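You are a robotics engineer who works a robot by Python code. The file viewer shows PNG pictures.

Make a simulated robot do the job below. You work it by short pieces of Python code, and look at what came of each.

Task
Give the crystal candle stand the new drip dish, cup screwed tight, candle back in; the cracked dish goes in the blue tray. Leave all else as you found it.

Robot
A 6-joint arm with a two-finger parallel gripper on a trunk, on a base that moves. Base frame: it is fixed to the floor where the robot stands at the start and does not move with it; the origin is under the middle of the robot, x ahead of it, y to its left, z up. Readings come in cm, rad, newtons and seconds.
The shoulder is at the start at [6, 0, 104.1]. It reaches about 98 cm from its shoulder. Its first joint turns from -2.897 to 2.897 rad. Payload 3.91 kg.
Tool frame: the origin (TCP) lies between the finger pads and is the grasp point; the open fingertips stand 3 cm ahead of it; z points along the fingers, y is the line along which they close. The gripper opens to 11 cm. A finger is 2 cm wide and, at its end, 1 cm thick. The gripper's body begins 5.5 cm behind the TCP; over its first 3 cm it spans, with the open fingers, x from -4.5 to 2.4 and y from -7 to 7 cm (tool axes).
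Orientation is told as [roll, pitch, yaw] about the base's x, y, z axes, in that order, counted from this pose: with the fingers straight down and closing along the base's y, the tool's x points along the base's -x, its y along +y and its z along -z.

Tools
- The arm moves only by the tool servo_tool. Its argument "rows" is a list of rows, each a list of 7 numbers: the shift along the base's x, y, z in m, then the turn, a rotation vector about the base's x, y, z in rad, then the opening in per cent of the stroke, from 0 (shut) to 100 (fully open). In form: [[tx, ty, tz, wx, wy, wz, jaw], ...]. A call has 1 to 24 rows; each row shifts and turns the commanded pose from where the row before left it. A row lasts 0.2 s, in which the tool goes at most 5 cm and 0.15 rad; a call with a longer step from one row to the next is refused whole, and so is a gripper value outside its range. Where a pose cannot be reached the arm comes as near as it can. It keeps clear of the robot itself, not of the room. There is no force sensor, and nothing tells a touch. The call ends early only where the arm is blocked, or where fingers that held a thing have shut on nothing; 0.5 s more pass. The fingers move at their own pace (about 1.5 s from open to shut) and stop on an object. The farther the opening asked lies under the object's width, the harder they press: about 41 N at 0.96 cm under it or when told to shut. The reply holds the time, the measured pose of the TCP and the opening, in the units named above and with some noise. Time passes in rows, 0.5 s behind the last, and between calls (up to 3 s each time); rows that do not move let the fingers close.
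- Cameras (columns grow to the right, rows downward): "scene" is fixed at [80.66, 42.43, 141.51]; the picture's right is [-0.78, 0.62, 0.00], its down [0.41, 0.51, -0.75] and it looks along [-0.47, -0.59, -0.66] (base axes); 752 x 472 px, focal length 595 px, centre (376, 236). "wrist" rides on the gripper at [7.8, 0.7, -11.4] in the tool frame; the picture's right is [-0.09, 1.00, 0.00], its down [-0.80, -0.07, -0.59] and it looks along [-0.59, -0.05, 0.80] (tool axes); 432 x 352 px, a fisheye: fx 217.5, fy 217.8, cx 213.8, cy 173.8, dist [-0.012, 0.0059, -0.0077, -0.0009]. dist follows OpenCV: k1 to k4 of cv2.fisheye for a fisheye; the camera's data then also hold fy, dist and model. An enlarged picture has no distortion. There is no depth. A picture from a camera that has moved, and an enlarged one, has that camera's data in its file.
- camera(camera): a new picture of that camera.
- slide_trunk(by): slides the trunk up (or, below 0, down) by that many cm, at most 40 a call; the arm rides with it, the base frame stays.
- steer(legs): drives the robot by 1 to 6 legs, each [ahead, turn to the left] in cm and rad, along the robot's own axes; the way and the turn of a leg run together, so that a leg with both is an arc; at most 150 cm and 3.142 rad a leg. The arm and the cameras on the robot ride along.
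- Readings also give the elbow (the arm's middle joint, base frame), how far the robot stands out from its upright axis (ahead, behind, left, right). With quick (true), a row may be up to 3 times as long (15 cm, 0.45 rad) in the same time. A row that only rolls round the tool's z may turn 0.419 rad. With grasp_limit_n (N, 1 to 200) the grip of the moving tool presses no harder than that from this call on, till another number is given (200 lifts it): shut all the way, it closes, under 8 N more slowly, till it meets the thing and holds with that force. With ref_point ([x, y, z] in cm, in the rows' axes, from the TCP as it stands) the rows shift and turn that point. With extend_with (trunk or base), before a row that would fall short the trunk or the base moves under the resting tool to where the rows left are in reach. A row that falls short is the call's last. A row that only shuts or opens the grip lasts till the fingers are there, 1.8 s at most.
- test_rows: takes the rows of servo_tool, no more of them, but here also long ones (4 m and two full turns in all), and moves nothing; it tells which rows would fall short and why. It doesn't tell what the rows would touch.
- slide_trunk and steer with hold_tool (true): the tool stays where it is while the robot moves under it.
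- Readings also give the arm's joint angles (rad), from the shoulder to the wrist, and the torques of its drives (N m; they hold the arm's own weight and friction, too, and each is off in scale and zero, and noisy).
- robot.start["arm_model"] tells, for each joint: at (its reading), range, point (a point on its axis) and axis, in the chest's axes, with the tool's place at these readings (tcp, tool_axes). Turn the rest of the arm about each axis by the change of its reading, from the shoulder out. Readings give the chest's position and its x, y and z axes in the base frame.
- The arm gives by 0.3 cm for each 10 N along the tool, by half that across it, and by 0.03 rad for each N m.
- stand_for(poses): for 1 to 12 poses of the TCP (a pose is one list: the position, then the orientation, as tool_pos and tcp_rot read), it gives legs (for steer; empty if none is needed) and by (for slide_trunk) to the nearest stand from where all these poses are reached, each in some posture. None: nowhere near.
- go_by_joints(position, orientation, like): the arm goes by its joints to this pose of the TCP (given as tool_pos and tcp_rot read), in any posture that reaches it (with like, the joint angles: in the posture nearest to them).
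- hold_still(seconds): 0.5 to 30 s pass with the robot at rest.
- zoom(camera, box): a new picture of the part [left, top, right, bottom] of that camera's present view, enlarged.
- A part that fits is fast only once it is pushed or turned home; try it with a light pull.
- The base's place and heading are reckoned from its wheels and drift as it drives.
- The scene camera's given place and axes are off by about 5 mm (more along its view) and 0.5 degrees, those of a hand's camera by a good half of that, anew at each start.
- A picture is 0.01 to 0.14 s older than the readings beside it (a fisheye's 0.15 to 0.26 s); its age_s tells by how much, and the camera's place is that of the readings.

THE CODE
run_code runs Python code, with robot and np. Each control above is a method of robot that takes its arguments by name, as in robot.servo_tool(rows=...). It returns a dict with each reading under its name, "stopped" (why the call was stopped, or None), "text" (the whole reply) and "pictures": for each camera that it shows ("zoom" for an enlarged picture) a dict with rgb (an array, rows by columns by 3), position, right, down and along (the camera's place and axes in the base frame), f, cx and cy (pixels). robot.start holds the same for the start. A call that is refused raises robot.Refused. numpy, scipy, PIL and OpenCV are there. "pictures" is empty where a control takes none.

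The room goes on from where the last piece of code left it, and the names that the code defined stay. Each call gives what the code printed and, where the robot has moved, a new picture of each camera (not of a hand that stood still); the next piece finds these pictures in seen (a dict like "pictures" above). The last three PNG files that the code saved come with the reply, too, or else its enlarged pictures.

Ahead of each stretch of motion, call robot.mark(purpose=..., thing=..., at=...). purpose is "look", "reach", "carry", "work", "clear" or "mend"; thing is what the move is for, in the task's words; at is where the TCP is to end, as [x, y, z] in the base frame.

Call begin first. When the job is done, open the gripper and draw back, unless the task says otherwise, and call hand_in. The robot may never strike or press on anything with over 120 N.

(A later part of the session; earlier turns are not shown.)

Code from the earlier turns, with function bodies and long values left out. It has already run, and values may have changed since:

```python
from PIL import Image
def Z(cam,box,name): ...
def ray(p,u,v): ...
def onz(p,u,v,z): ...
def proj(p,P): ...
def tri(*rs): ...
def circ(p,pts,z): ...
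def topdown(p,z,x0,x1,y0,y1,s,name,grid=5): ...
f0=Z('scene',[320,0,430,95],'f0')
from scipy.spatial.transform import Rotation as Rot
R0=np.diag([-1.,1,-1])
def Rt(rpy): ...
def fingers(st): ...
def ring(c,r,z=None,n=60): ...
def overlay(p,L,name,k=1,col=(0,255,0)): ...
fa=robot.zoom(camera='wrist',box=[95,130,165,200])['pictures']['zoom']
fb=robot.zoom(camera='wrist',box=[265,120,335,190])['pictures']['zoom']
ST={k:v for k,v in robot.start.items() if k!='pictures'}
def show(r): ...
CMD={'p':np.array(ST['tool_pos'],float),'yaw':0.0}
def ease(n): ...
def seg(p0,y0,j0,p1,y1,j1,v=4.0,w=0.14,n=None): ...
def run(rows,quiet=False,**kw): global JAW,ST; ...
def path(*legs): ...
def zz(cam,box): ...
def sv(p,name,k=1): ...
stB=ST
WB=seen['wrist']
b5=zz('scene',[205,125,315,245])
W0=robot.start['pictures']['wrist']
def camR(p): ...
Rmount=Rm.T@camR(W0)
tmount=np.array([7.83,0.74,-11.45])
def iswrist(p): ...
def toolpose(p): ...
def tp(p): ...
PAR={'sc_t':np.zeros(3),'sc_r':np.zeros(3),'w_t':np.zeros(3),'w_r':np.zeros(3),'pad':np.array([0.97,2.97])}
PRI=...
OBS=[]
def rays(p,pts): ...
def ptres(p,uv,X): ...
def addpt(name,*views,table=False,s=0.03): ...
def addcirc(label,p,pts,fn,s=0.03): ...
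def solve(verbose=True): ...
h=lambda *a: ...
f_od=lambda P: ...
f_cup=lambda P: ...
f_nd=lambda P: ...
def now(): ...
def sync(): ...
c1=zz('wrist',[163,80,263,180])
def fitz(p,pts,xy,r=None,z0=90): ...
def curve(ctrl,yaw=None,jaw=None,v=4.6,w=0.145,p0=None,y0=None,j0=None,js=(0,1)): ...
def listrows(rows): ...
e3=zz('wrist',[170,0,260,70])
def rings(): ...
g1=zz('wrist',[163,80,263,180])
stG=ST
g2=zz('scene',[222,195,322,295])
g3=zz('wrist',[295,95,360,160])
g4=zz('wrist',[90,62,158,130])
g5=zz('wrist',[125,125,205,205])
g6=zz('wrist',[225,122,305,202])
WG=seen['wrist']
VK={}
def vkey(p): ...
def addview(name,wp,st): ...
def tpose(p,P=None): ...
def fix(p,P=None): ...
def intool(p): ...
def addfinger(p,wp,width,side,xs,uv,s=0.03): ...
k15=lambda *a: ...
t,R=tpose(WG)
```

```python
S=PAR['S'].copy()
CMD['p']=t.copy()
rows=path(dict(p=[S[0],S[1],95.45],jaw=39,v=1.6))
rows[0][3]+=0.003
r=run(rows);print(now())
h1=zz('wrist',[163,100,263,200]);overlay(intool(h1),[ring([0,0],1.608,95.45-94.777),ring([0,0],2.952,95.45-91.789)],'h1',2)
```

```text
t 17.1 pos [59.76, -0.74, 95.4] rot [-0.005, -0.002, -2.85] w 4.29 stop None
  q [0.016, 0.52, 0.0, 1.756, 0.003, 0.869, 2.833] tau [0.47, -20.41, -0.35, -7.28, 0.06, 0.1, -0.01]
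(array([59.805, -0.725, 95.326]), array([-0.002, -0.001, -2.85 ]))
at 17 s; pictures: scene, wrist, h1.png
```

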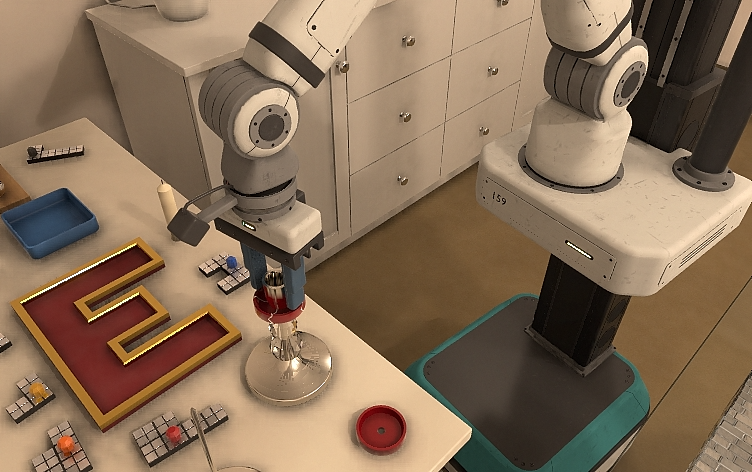

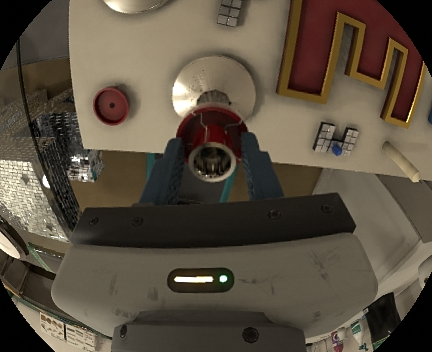

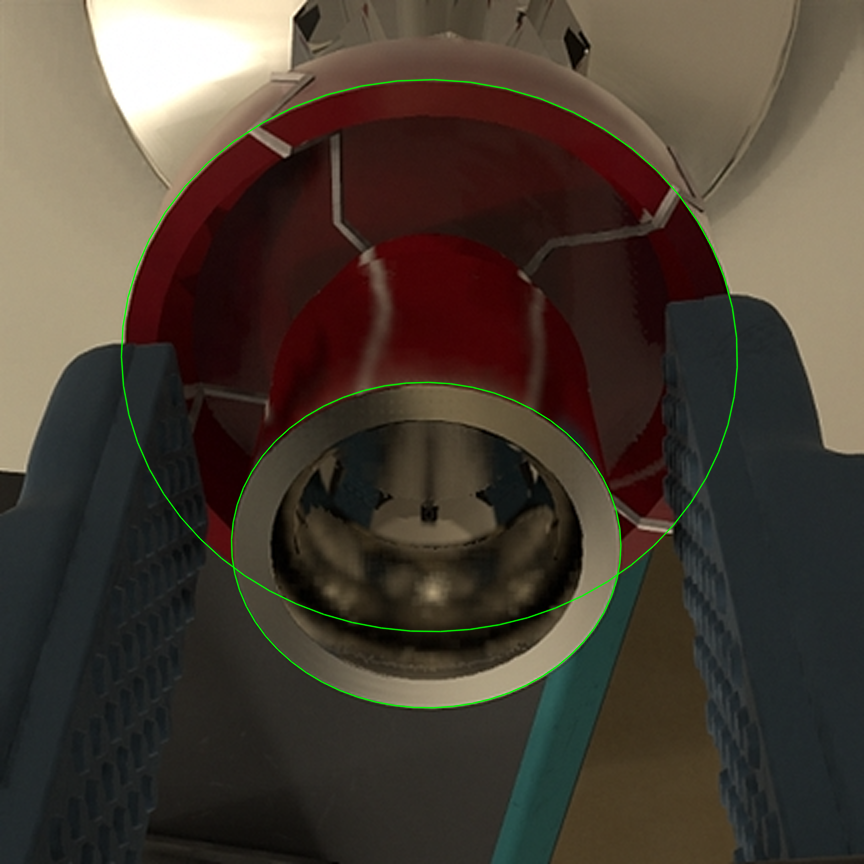

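```python
def standpic(): return zz('scene',[232,265,342,410])
def side(ps,name,crop=None):
    ims=[p['rgb'] if crop is None else p['rgb'][:,crop[0]:crop[1]] for p in ps]; Image.fromarray(np.hstack(ims)).save(name+'.png')
i0=standpic()
r=run([[0,0,0,0,0,0,0]],grasp_limit_n=30);print(now())
i1=standpic()
robot.mark(purpose='work',thing='cup',at=[59.7,-0.7,95.6])
r=run(path(dict(yaw=CMD['yaw']+0.4,n=3)));print(now())
i2=standpic();side([i0,i1,i2],'i',(200,560))
h2=zz('wrist',[163,100,263,200]);overlay(intool(h2),[ring([0,0],1.608,95.45-94.777),ring([0,0],2.952,95.45-91.789)],'h1',2)
```

```text
t 18.3 pos [59.76, -0.72, 95.38] rot [-0.005, -0.002, -2.85] w 3.06 stop None
  q [0.016, 0.52, 0.0, 1.756, 0.003, 0.869, 2.833] tau [1.74, -20.51, -0.02, -6.91, -0.37, 0.35, -0.02]
(array([59.809, -0.696, 95.31 ]), array([-0.002, -0.001, -2.85 ]))
t 19.3 pos [59.65, -0.71, 95.39] rot [-0.002, -0.005, -2.451] w 2.99 stop None
  q [0.014, 0.518, 0.0, 1.758, 0.0, 0.869, 2.436] tau [0.49, -19.65, -0.25, -7.16, -0.06, -0.09, -0.09]
(array([59.582, -0.685, 95.318]), array([-0.003, -0.003, -2.45 ]))
at 19 s; pictures: scene, wrist, i.png, h1.png
```

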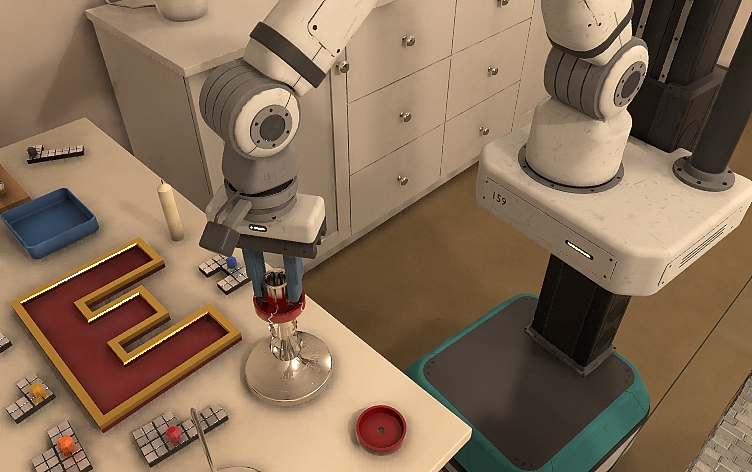

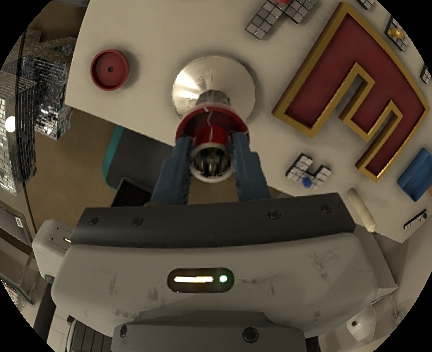

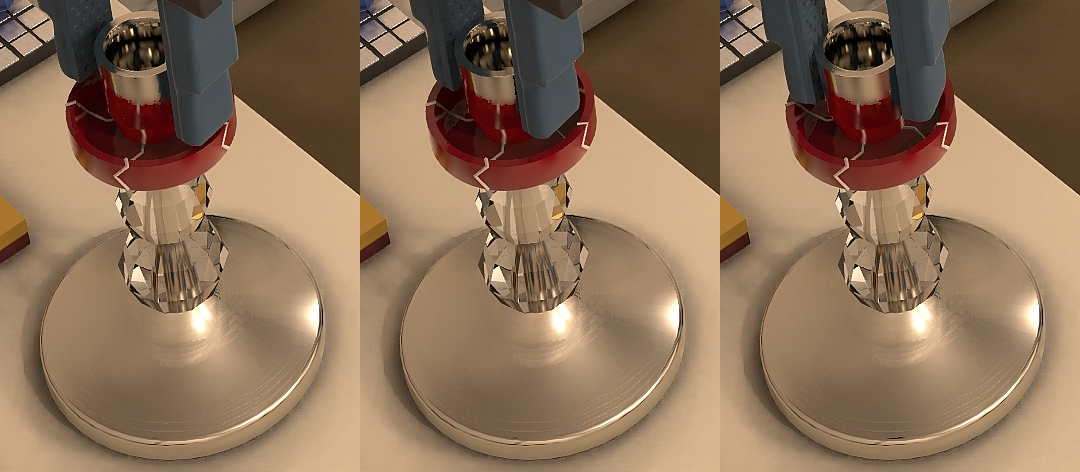

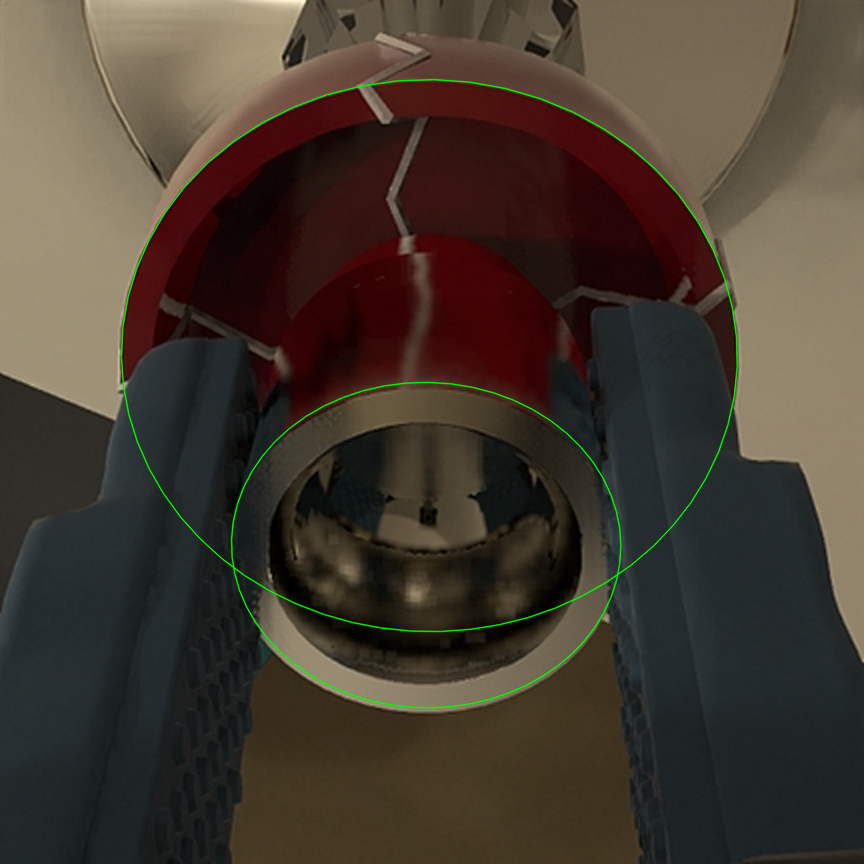

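```python
r=run(path(dict(yaw=0.29,w=0.35)));print(now())
i3=standpic();side([i1,i2,i3],'i',(200,560))
h3=zz('wrist',[163,100,263,200]);overlay(intool(h3),[ring([0,0],1.608,95.45-94.777),ring([0,0],2.952,95.45-91.789)],'h1',2)
```

```text
t 21.6 pos [59.66, -0.7, 95.44] rot [-0.003, -0.004, 0.295] w 2.99 stop None
  q [0.014, 0.515, 0.0, 1.763, -0.002, 0.86, -0.307] tau [0.53, -19.82, -0.24, -6.64, 0.09, -0.06, 0.0]
(array([59.576, -0.869, 95.43 ]), array([-0.004, -0.002,  0.293]))
at 22 s; pictures: scene, wrist, i.png, h1.png
```

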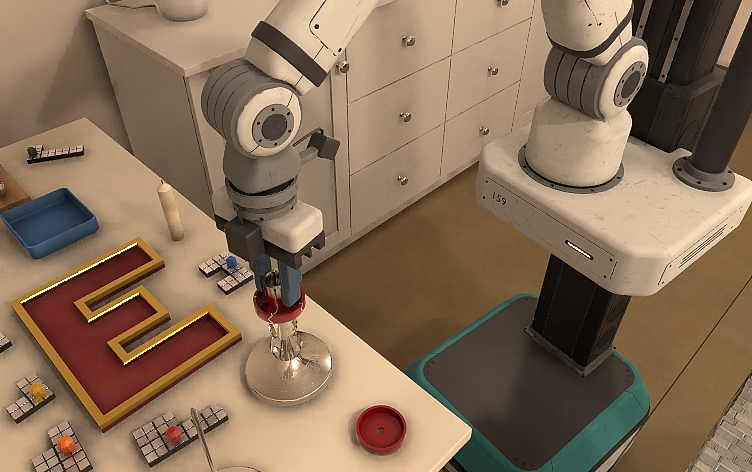

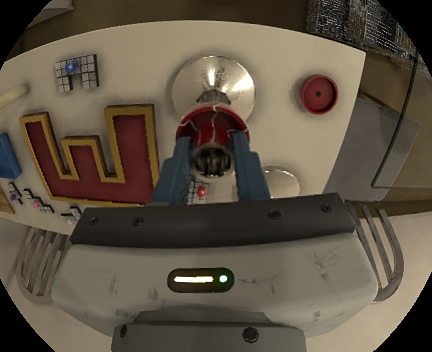

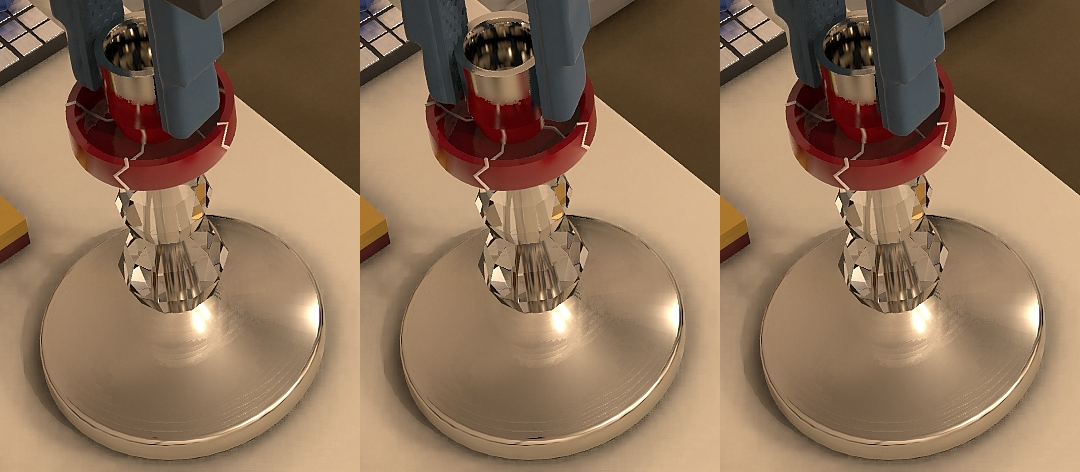

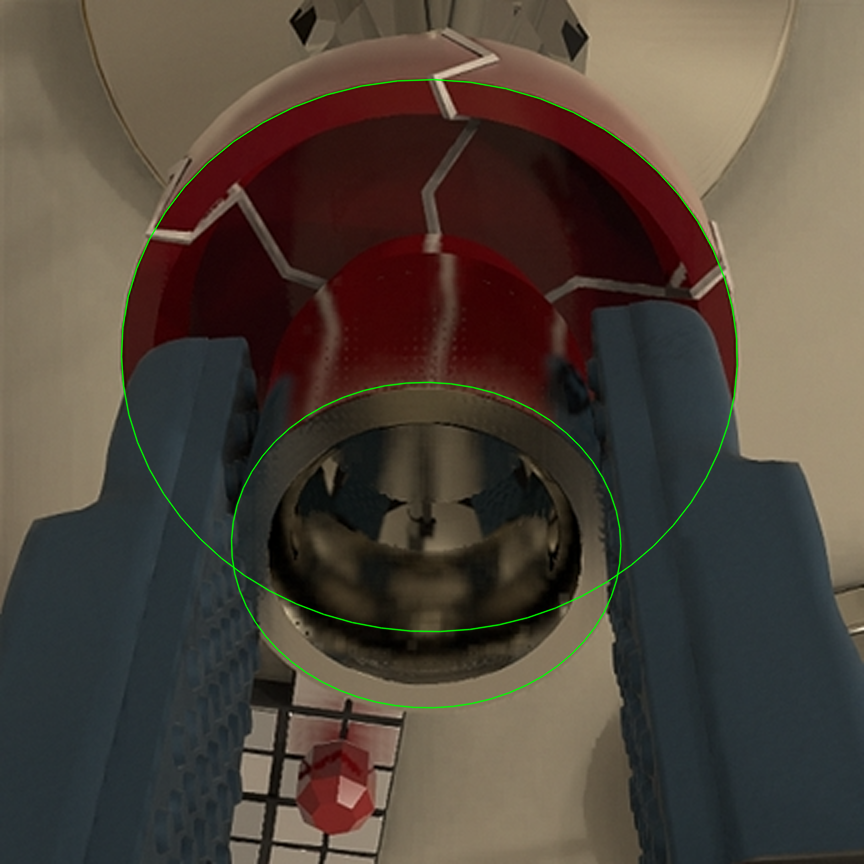

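```python
def cuppic(): return zz('scene',[240,258,320,330])
j0=cuppic()
r=run(path(dict(yaw=2.9,w=0.35)));print(now())
j1=cuppic();h4=zz('wrist',[163,100,263,200]);i4=standpic()
r=run(path(dict(p=CMD['p']+[0,0,0.4],n=2)));print(now())
j2=cuppic();h5=zz('wrist',[163,100,263,200]);i5=standpic()
side([j0,j1,j2],'j',(180,580));side([i3,i4,i5],'i',(200,560));side([h4,h5],'h')
```

```text
t 23.9 pos [59.65, -0.78, 95.46] rot [-0.005, -0.005, 2.906] w 2.99 stop None
  q [0.016, 0.517, 0.0, 1.758, 0.005, 0.869, -2.927] tau [0.23, -18.46, -0.33, -6.29, 0.03, -0.14, 0.02]
(array([59.631, -0.626, 95.46 ]), array([-0.004, -0.002,  2.907]))
t 24.4 pos [59.65, -0.78, 95.46] rot [-0.005, -0.005, 2.904] w 2.99 stop None
  q [0.016, 0.515, 0.0, 1.759, 0.005, 0.869, -2.925] tau [0.56, -23.91, -0.14, -9.4, 0.11, -0.04, 0.06]
(array([59.633, -0.629, 95.463]), array([-0.004, -0.003,  2.905]))
at 24 s; pictures: scene, wrist, j.png, i.png, h.png
```

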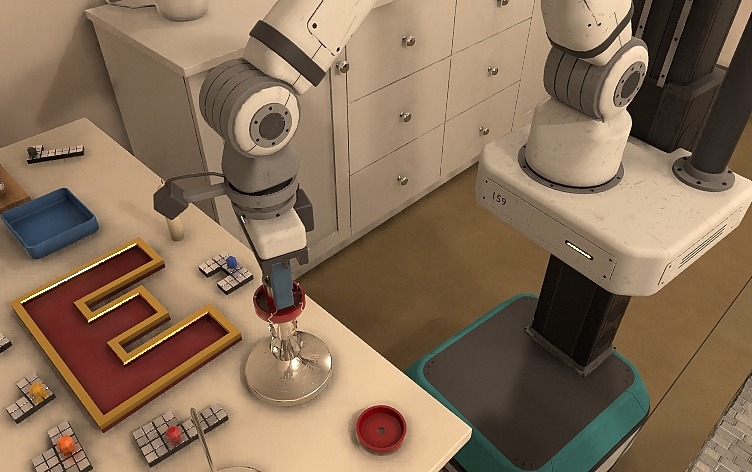

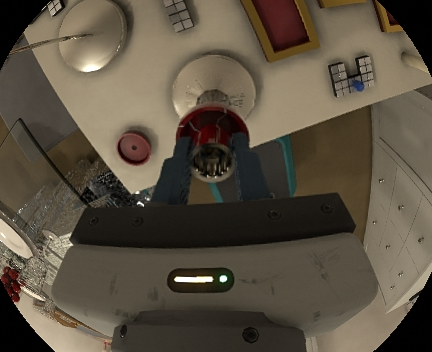

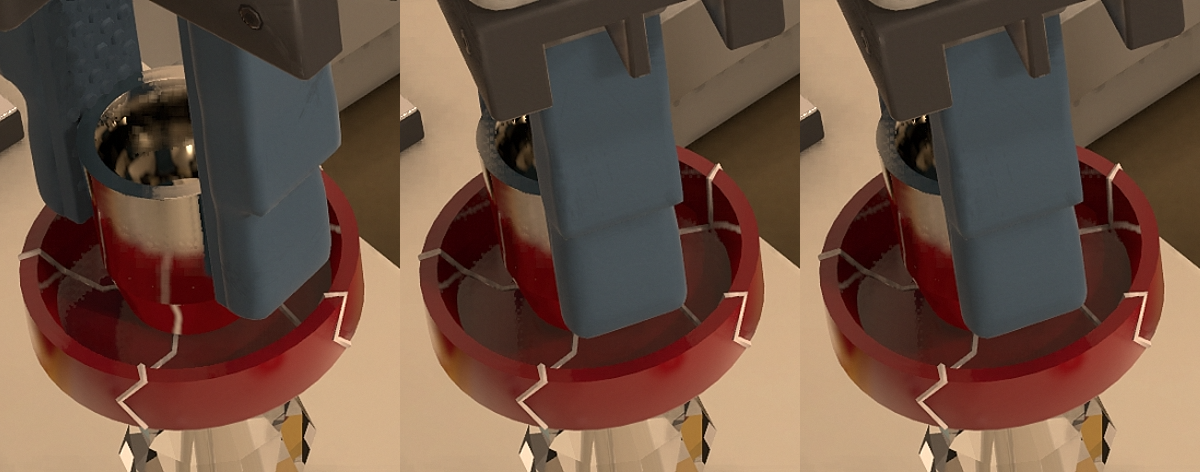

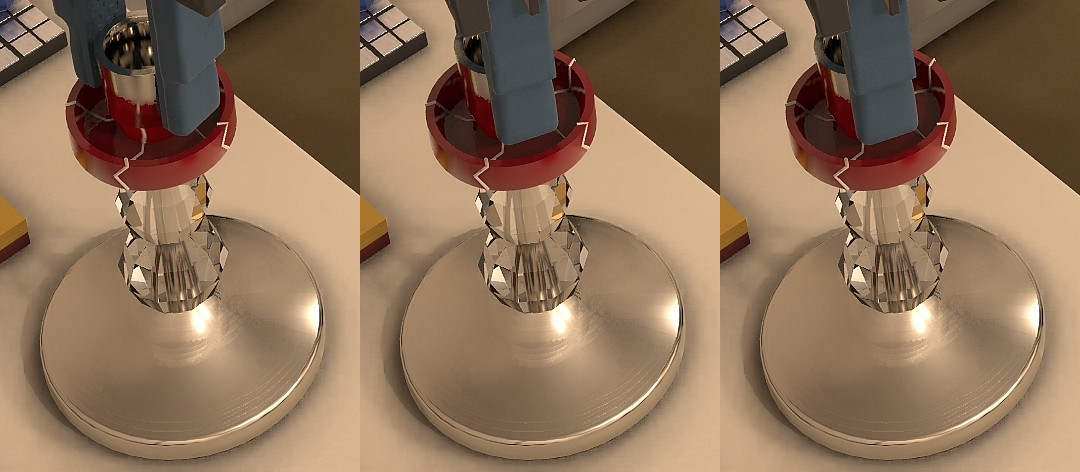

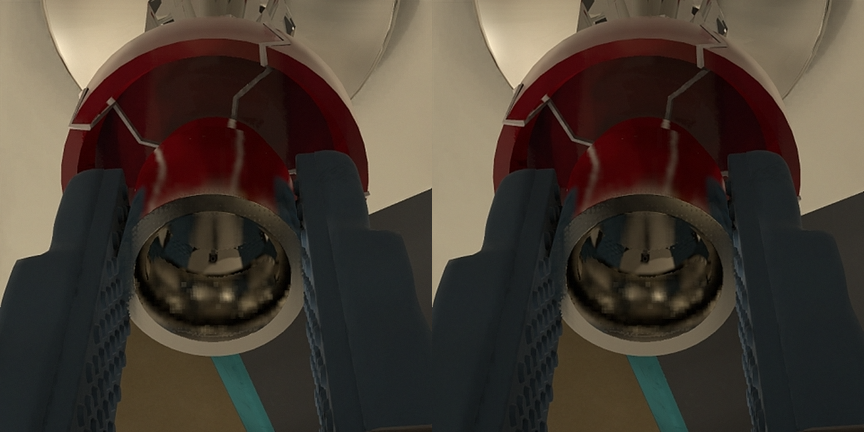

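```python
def rewind(yaw,dz=0,jaw=39):
    rows=([[0,0,dz/100,0,0,0,0]] if dz else [])+[[0,0,0,0,0,0,jaw]]+seg(CMD['p'],CMD['yaw'],jaw,CMD['p'],yaw,jaw,w=0.41)+[[0,0,0,0,0,0,0]]
    return run(rows)
r=rewind(-2.88,-0.25);print(now())
j0=cuppic();h3=zz('wrist',[163,100,263,200]);i3=standpic()
r=run(path(dict(yaw=2.9,w=0.38)));print(now())
j1=cuppic();h4=zz('wrist',[163,100,263,200]);i4=standpic()
r=run(path(dict(p=CMD['p']+[0,0,0.4],n=2)));print(now())
j2=cuppic();h5=zz('wrist',[163,100,263,200]);i5=standpic()
side([j0,j1,j2],'j',(180,580));side([i3,i4,i5],'i',(200,560));side([h3,h4,h5],'h')
```

```text
t 29.8 pos [59.64, -0.78, 95.55] rot [-0.004, 0.005, -2.878] w 3.01 stop None
  q [0.016, 0.513, 0.0, 1.761, 0.005, 0.864, 2.859] tau [0.5, -19.81, 0.11, -6.84, 0.04, -0.15, 0.09]
(array([59.713, -0.666, 95.514]), array([-0.003,  0.005, -2.878]))
t 33.8 pos [59.71, -0.64, 95.69] rot [-0.001, -0.003, 2.899] w 2.97 stop None
  q [0.016, 0.513, 0.0, 1.758, 0.002, 0.873, -2.918] tau [1.23, -18.87, -0.09, -7.28, -0.22, -0.63, -0.04]
(array([59.571, -0.562, 95.717]), array([-0.001, -0.002,  2.902]))
t 34.3 pos [59.73, -0.65, 95.7] rot [-0.001, -0.004, 2.902] w 2.97 stop None
  q [0.016, 0.513, 0.0, 1.758, 0.003, 0.874, -2.92] tau [1.24, -23.33, 0.04, -9.96, -0.14, -0.2, -0.01]
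(array([59.581, -0.573, 95.729]), array([-0.002, -0.004,  2.903]))
at 34 s; pictures: scene, wrist, j.png, i.png, h.png
```

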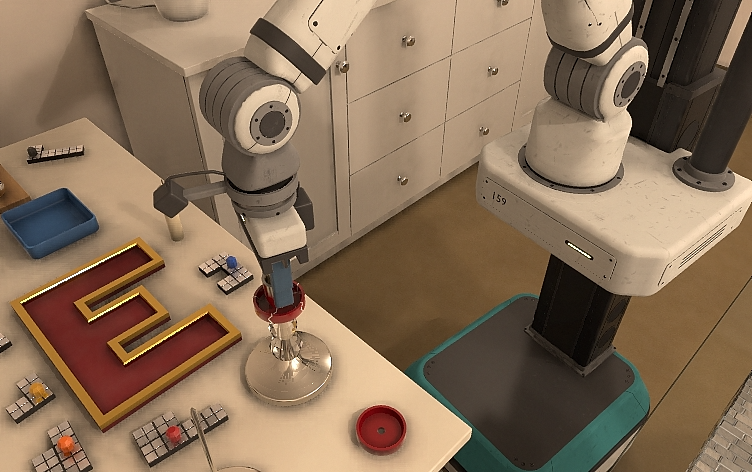

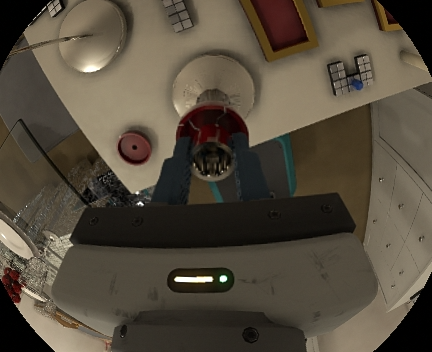

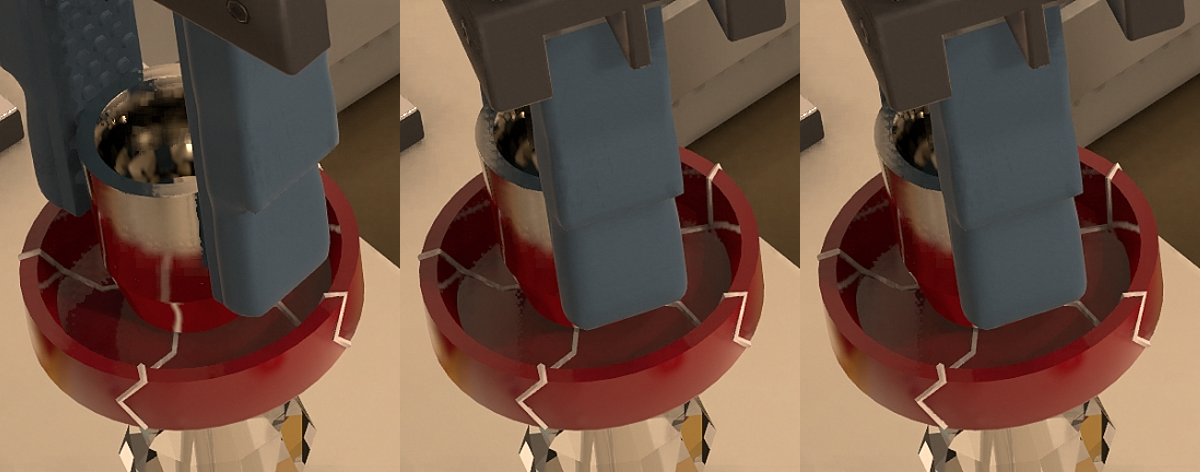

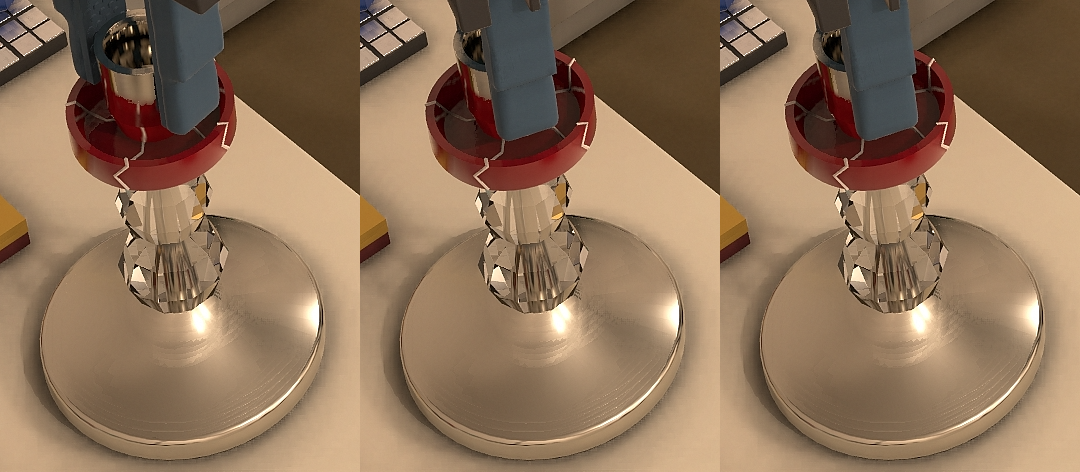

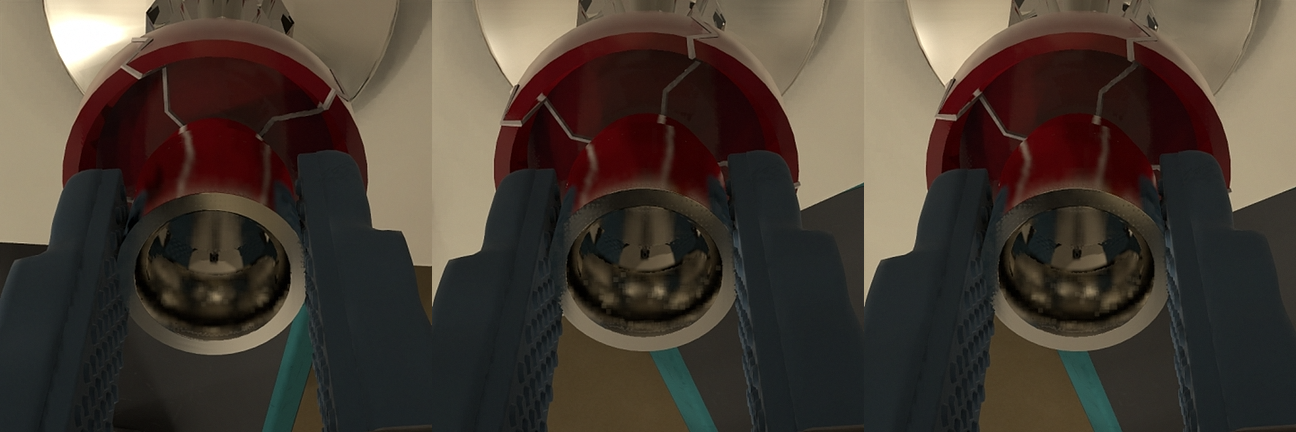

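```python
r=rewind(-2.88,-0.22);print(now())
j0=cuppic();h3=zz('wrist',[163,100,263,200]);i3=standpic()
r=run(path(dict(yaw=2.9,w=0.35)));print(now())
j1=cuppic();h4=zz('wrist',[163,100,263,200]);i4=standpic()
r=run(path(dict(p=CMD['p']+[0,0,0.4],n=2)));print(now())
j2=cuppic();h5=zz('wrist',[163,100,263,200]);i5=standpic()
side([j0,j1,j2],'j',(180,580));side([i3,i4,i5],'i',(200,560));side([h3,h4,h5],'h')
```

```text
t 39.9 pos [59.83, -0.66, 95.64] rot [-0.003, 0.001, -2.878] w 3.06 stop None
  q [0.016, 0.513, 0.0, 1.756, 0.003, 0.873, 2.861] tau [1.79, -20.67, -0.35, -7.0, -0.29, 0.32, 0.0]
(array([59.784, -0.627, 95.587]), array([-0.002, -0.001, -2.879]))
t 44.3 pos [59.77, -0.75, 95.94] rot [-0.001, 0.0, 2.904] w 2.97 stop None
  q [0.016, 0.511, 0.0, 1.758, 0.002, 0.873, -2.922] tau [0.62, -19.75, -0.06, -6.69, 0.07, -0.11, -0.05]
(array([59.577, -0.6  , 95.694]), array([-0.003, -0.   ,  2.904]))
t 44.8 pos [59.77, -0.75, 95.95] rot [-0.001, -0.001, 2.904] w 2.97 stop None
  q [0.016, 0.51, 0.0, 1.758, 0.002, 0.874, -2.922] tau [0.25, -25.33, -0.16, -9.96, 0.1, 0.03, -0.06]
(array([59.585, -0.596, 95.703]), array([-0.003, -0.001,  2.904]))
at 45 s; pictures: scene, wrist, j.png, i.png, h.png
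```

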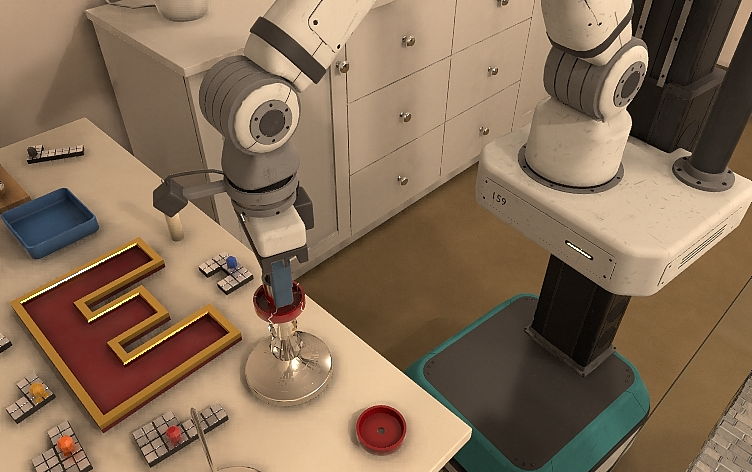

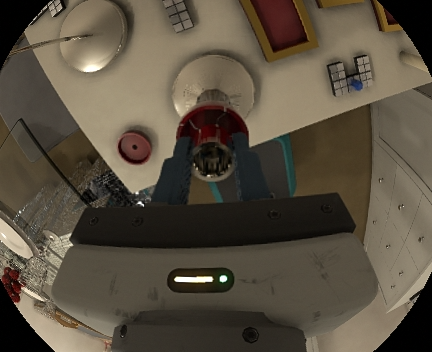

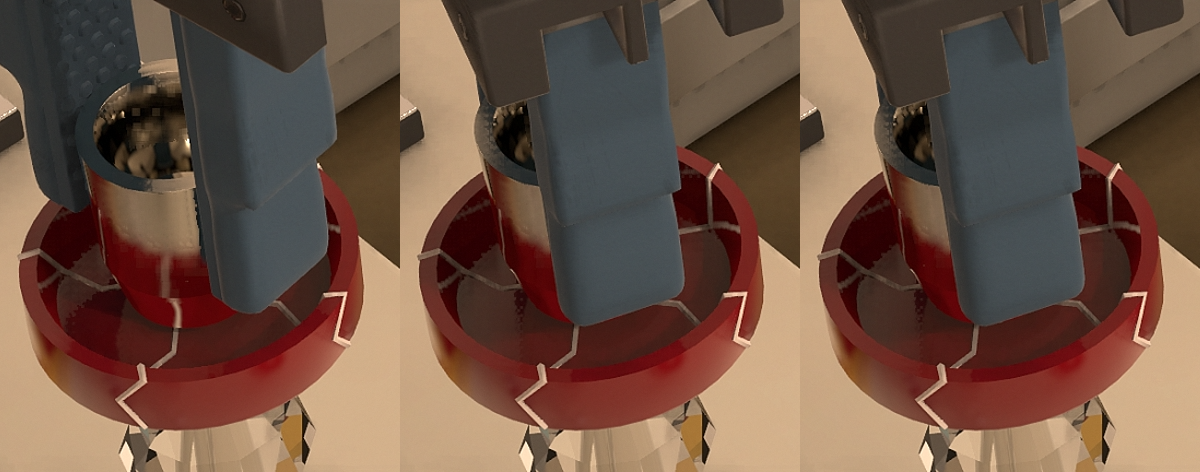

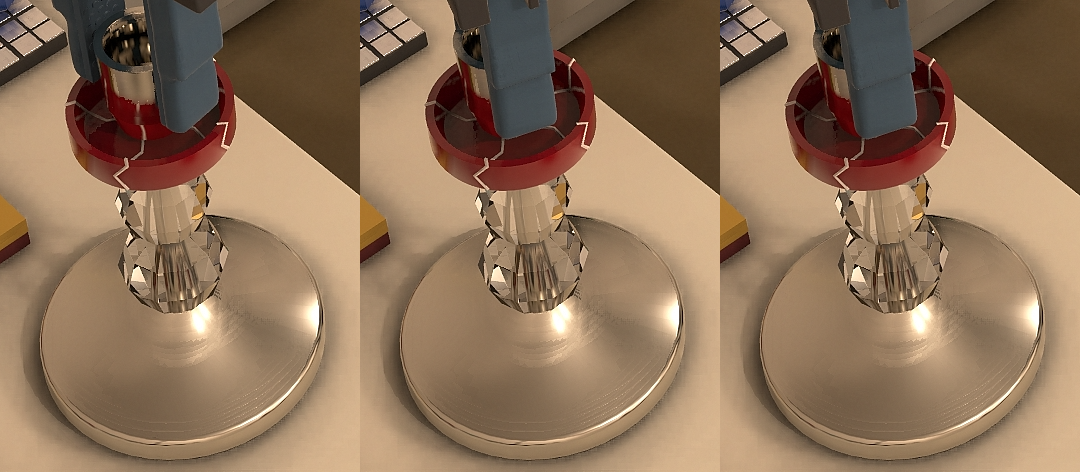

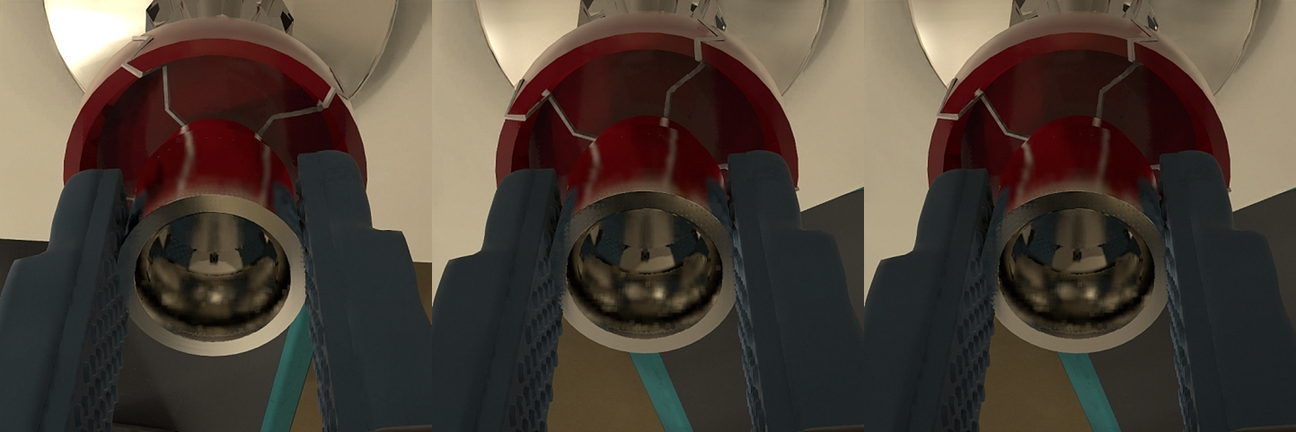

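```python
r=rewind(-2.88,-0.31);print(now())
j0=cuppic();h3=zz('wrist',[163,100,263,200]);i3=standpic()
r=run(path(dict(yaw=2.9,w=0.35)));print(now())
j1=cuppic();h4=zz('wrist',[163,100,263,200]);i4=standpic()
r=run(path(dict(p=CMD['p']+[0,0,0.4],n=2)));print(now())
j2=cuppic();h5=zz('wrist',[163,100,263,200]);i5=standpic()
side([j0,j1,j2],'j',(180,580));side([i3,i4,i5],'i',(200,560));side([h3,h4,h5],'h')
```

```text
t 50.3 pos [59.64, -0.81, 95.75] rot [-0.005, 0.005, -2.875] w 3.04 stop None
  q [0.016, 0.51, 0.0, 1.758, 0.005, 0.873, 2.857] tau [1.32, -20.58, -0.32, -7.07, -0.4, 0.26, 0.01]
(array([59.748, -0.59 , 95.805]), array([-0.004,  0.003, -2.876]))
t 54.6 pos [59.62, -0.72, 95.9] rot [-0.001, 0.001, 2.9] w 2.97 stop None
  q [0.014, 0.51, 0.0, 1.758, 0.0, 0.874, -2.915] tau [1.17, -18.64, -0.1, -7.31, -0.14, -0.59, -0.08]
(array([59.661, -0.614, 95.944]), array([-0.001,  0.002,  2.9  ]))
t 55.2 pos [59.64, -0.72, 95.91] rot [0.0, 0.0, 2.902] w 2.97 stop None
  q [0.016, 0.508, 0.0, 1.758, 0.002, 0.876, -2.918] tau [0.81, -23.62, -0.22, -10.07, -0.21, -0.18, 0.02]
(array([59.678, -0.623, 95.946]), array([-0.001,  0.001,  2.902]))
at 55 s; pictures: scene, wrist, j.png, i.png, h.png
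```

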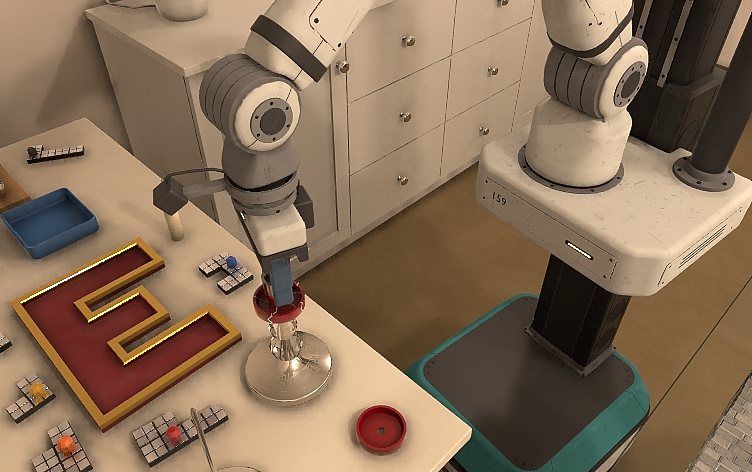

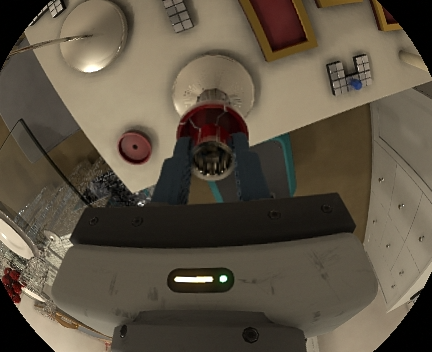

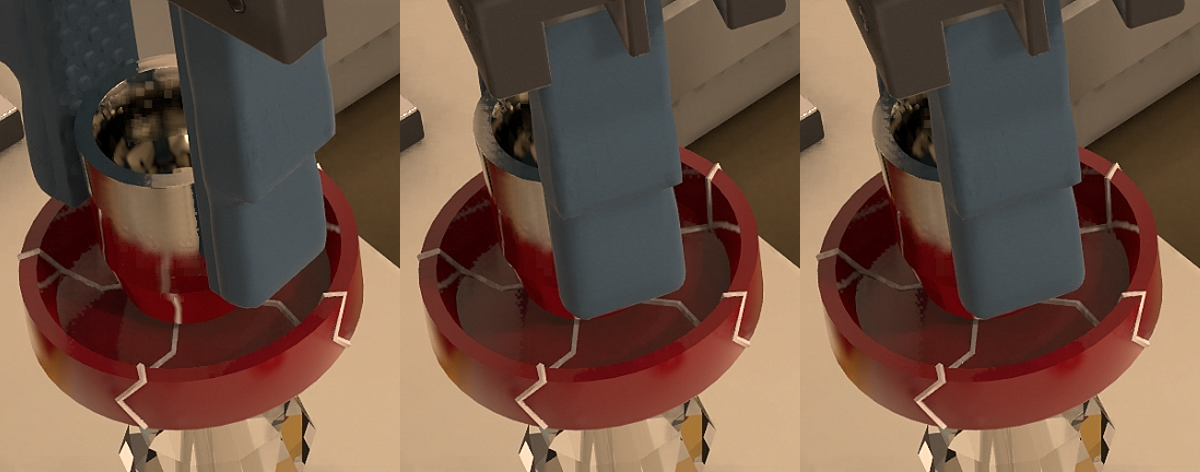

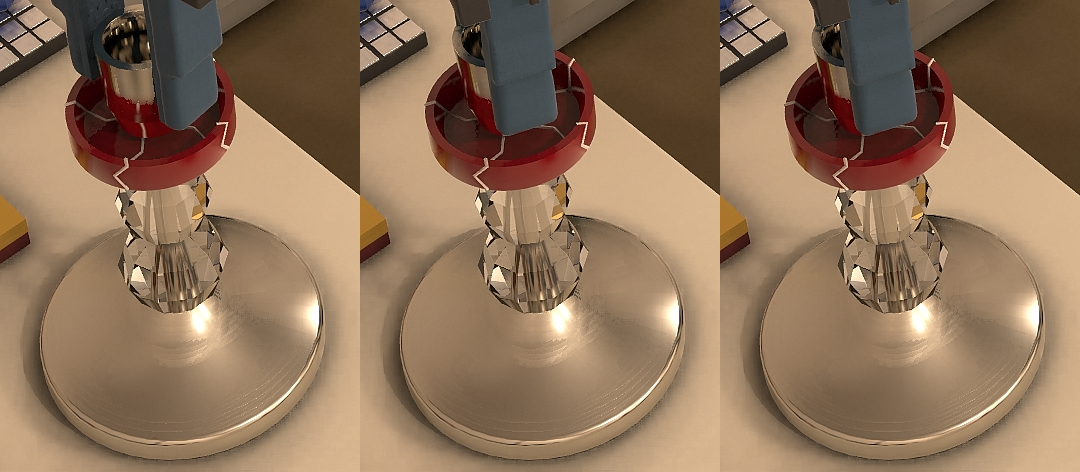

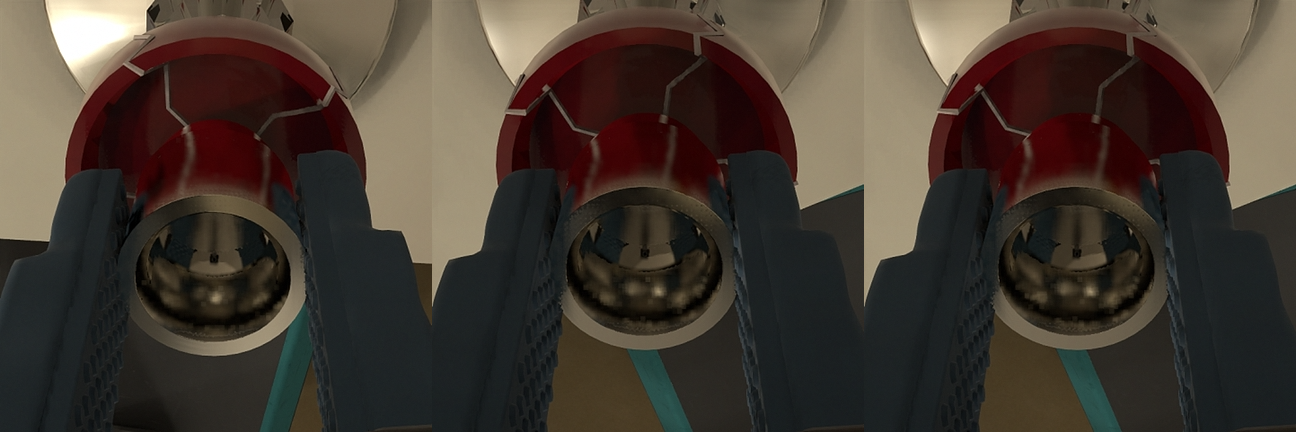

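```python
jprev=j0
r=rewind(-2.88,-0.29);print(now())
j0=cuppic();h3=zz('wrist',[163,100,263,200]);i3=standpic()
r=run(path(dict(yaw=2.9,w=0.35)));print(now())
j1=cuppic();h4=zz('wrist',[163,100,263,200]);i4=standpic()
r=run(path(dict(p=CMD['p']+[0,0,0.4],n=2)));print(now())
j2=cuppic();h5=zz('wrist',[163,100,263,200]);i5=standpic()
side([jprev,j0,j1,j2],'j',(180,580));side([i3,i4,i5],'i',(200,560));side([h3,h4,h5],'h')
```

```text
t 60.8 pos [59.78, -0.79, 95.86] rot [-0.007, 0.0, -2.876] w 3.04 stop None
  q [0.016, 0.511, 0.0, 1.752, 0.007, 0.88, 2.855] tau [0.33, -19.45, -0.05, -7.1, 0.04, -0.03, -0.01]
(array([59.678, -0.651, 95.859]), array([-0.004, -0.001, -2.877]))
t 65.0 pos [59.69, -0.75, 95.98] rot [-0.004, -0.004, 2.9] w 2.98 stop None
  q [0.014, 0.51, 0.0, 1.754, 0.003, 0.88, -2.918] tau [-0.39, -19.23, -0.46, -7.72, 0.07, -0.47, -0.01]
(array([59.58 , -0.663, 96.011]), array([-0.003, -0.002,  2.902]))
t 65.9 pos [59.7, -0.61, 96.39] rot [-0.002, 0.001, 2.9] w 2.98 stop None
  q [0.014, 0.504, 0.0, 1.752, 0.005, 0.885, -2.918] tau [0.73, -20.49, -0.32, -7.58, 0.08, 0.17, -0.08]
(array([59.712, -0.523, 96.3  ]), array([-0.005, -0.001,  2.899]))
at 66 s; pictures: scene, wrist, j.png, i.png, h.png
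```

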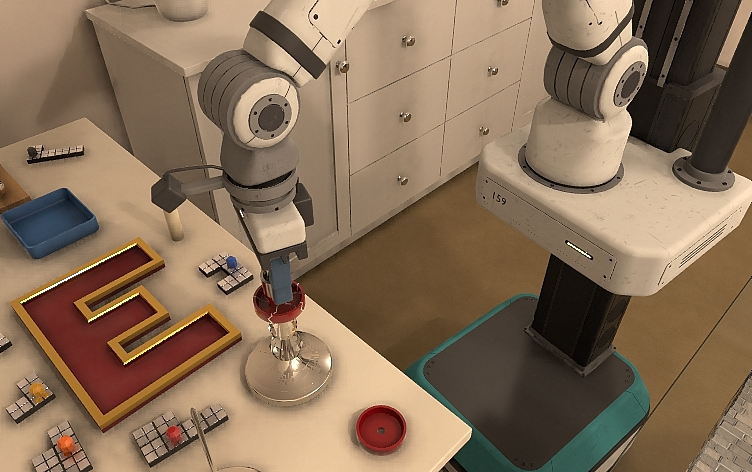

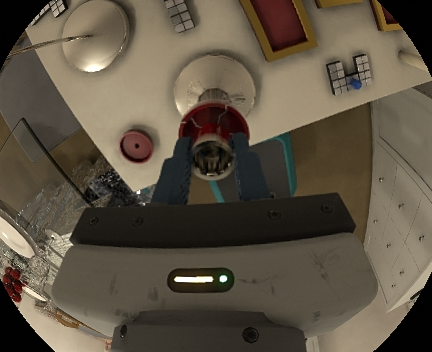

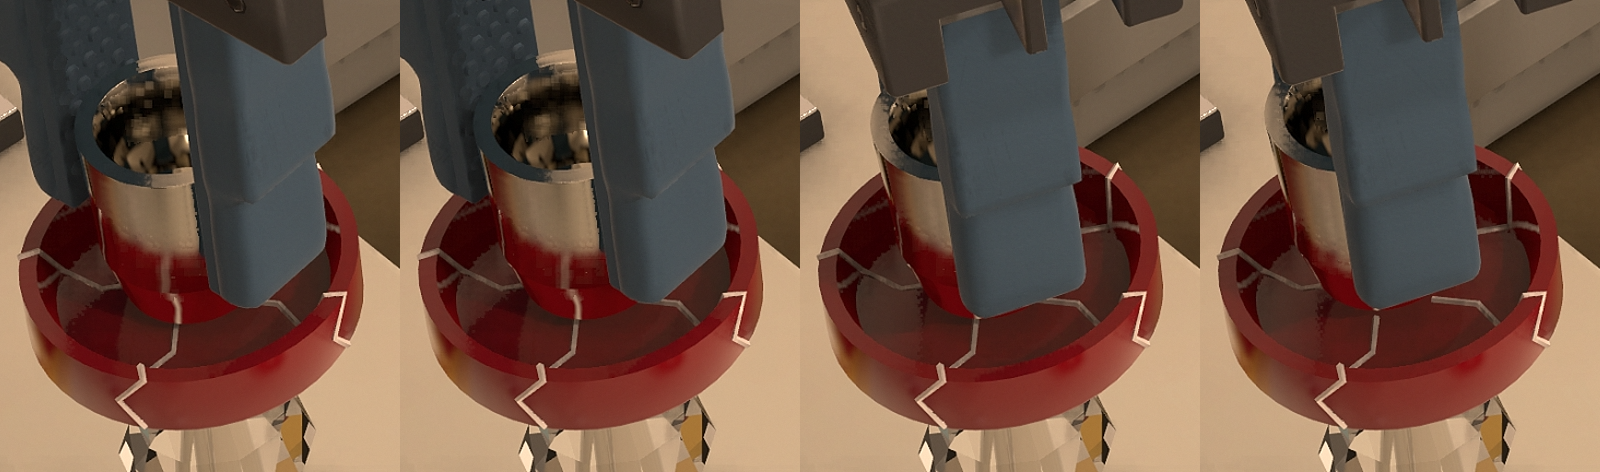

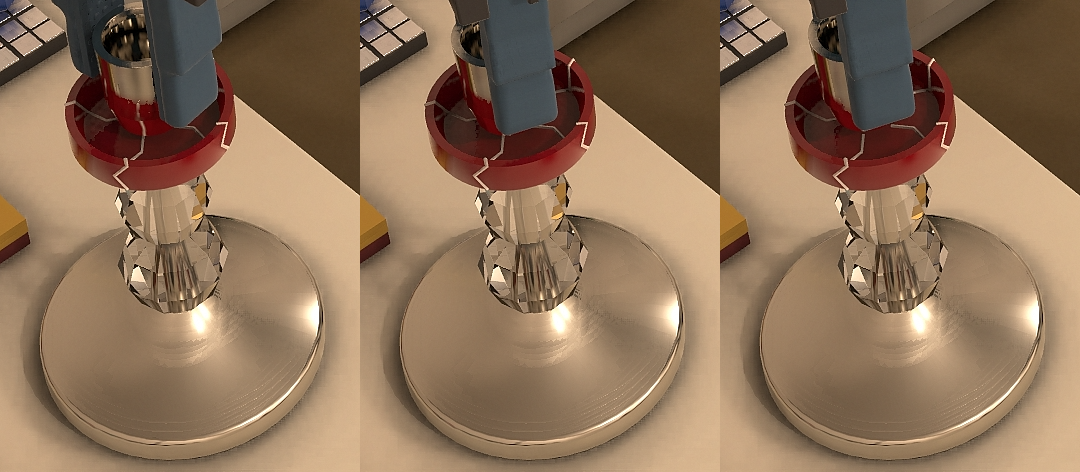

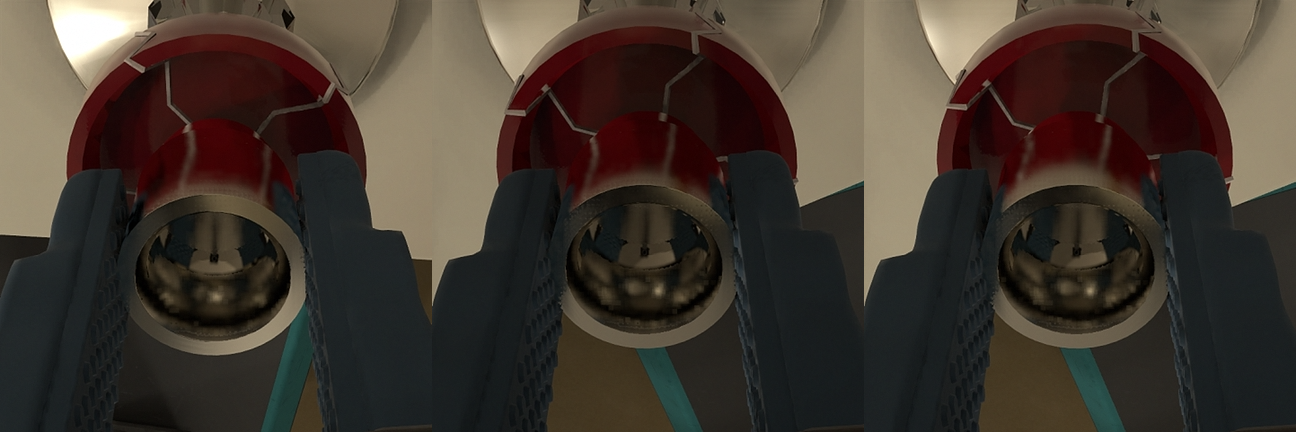

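```python
CUPFREE_CMD=CMD['p'].copy();print(CUPFREE_CMD)
robot.mark(purpose='carry',thing='cup',at=[56.5,-12,82.6])
r=run(path(dict(p=CMD['p']+[0,0,4.0],v=1.2)));print(now())
k1=zz('scene',[240,240,320,330]);sv(k1,'k1',1.5)
k2=zz('wrist',[163,100,263,200]);sv(k2,'k2',2)
```

```text
[59.666 -0.702 96.38 ]
t 67.2 pos [59.74, -0.73, 100.39] rot [-0.002, 0.001, 2.9] w 2.98 stop None
  q [0.016, 0.454, 0.0, 1.71, 0.003, 0.977, -2.918] tau [-0.06, -19.16, -0.23, -7.94, -0.03, 0.12, -0.01]
(array([ 59.695,  -0.59 , 100.303]), array([-0.004, -0.001,  2.899]))
at 67 s; pictures: scene, wrist, k1.png, k2.png
```

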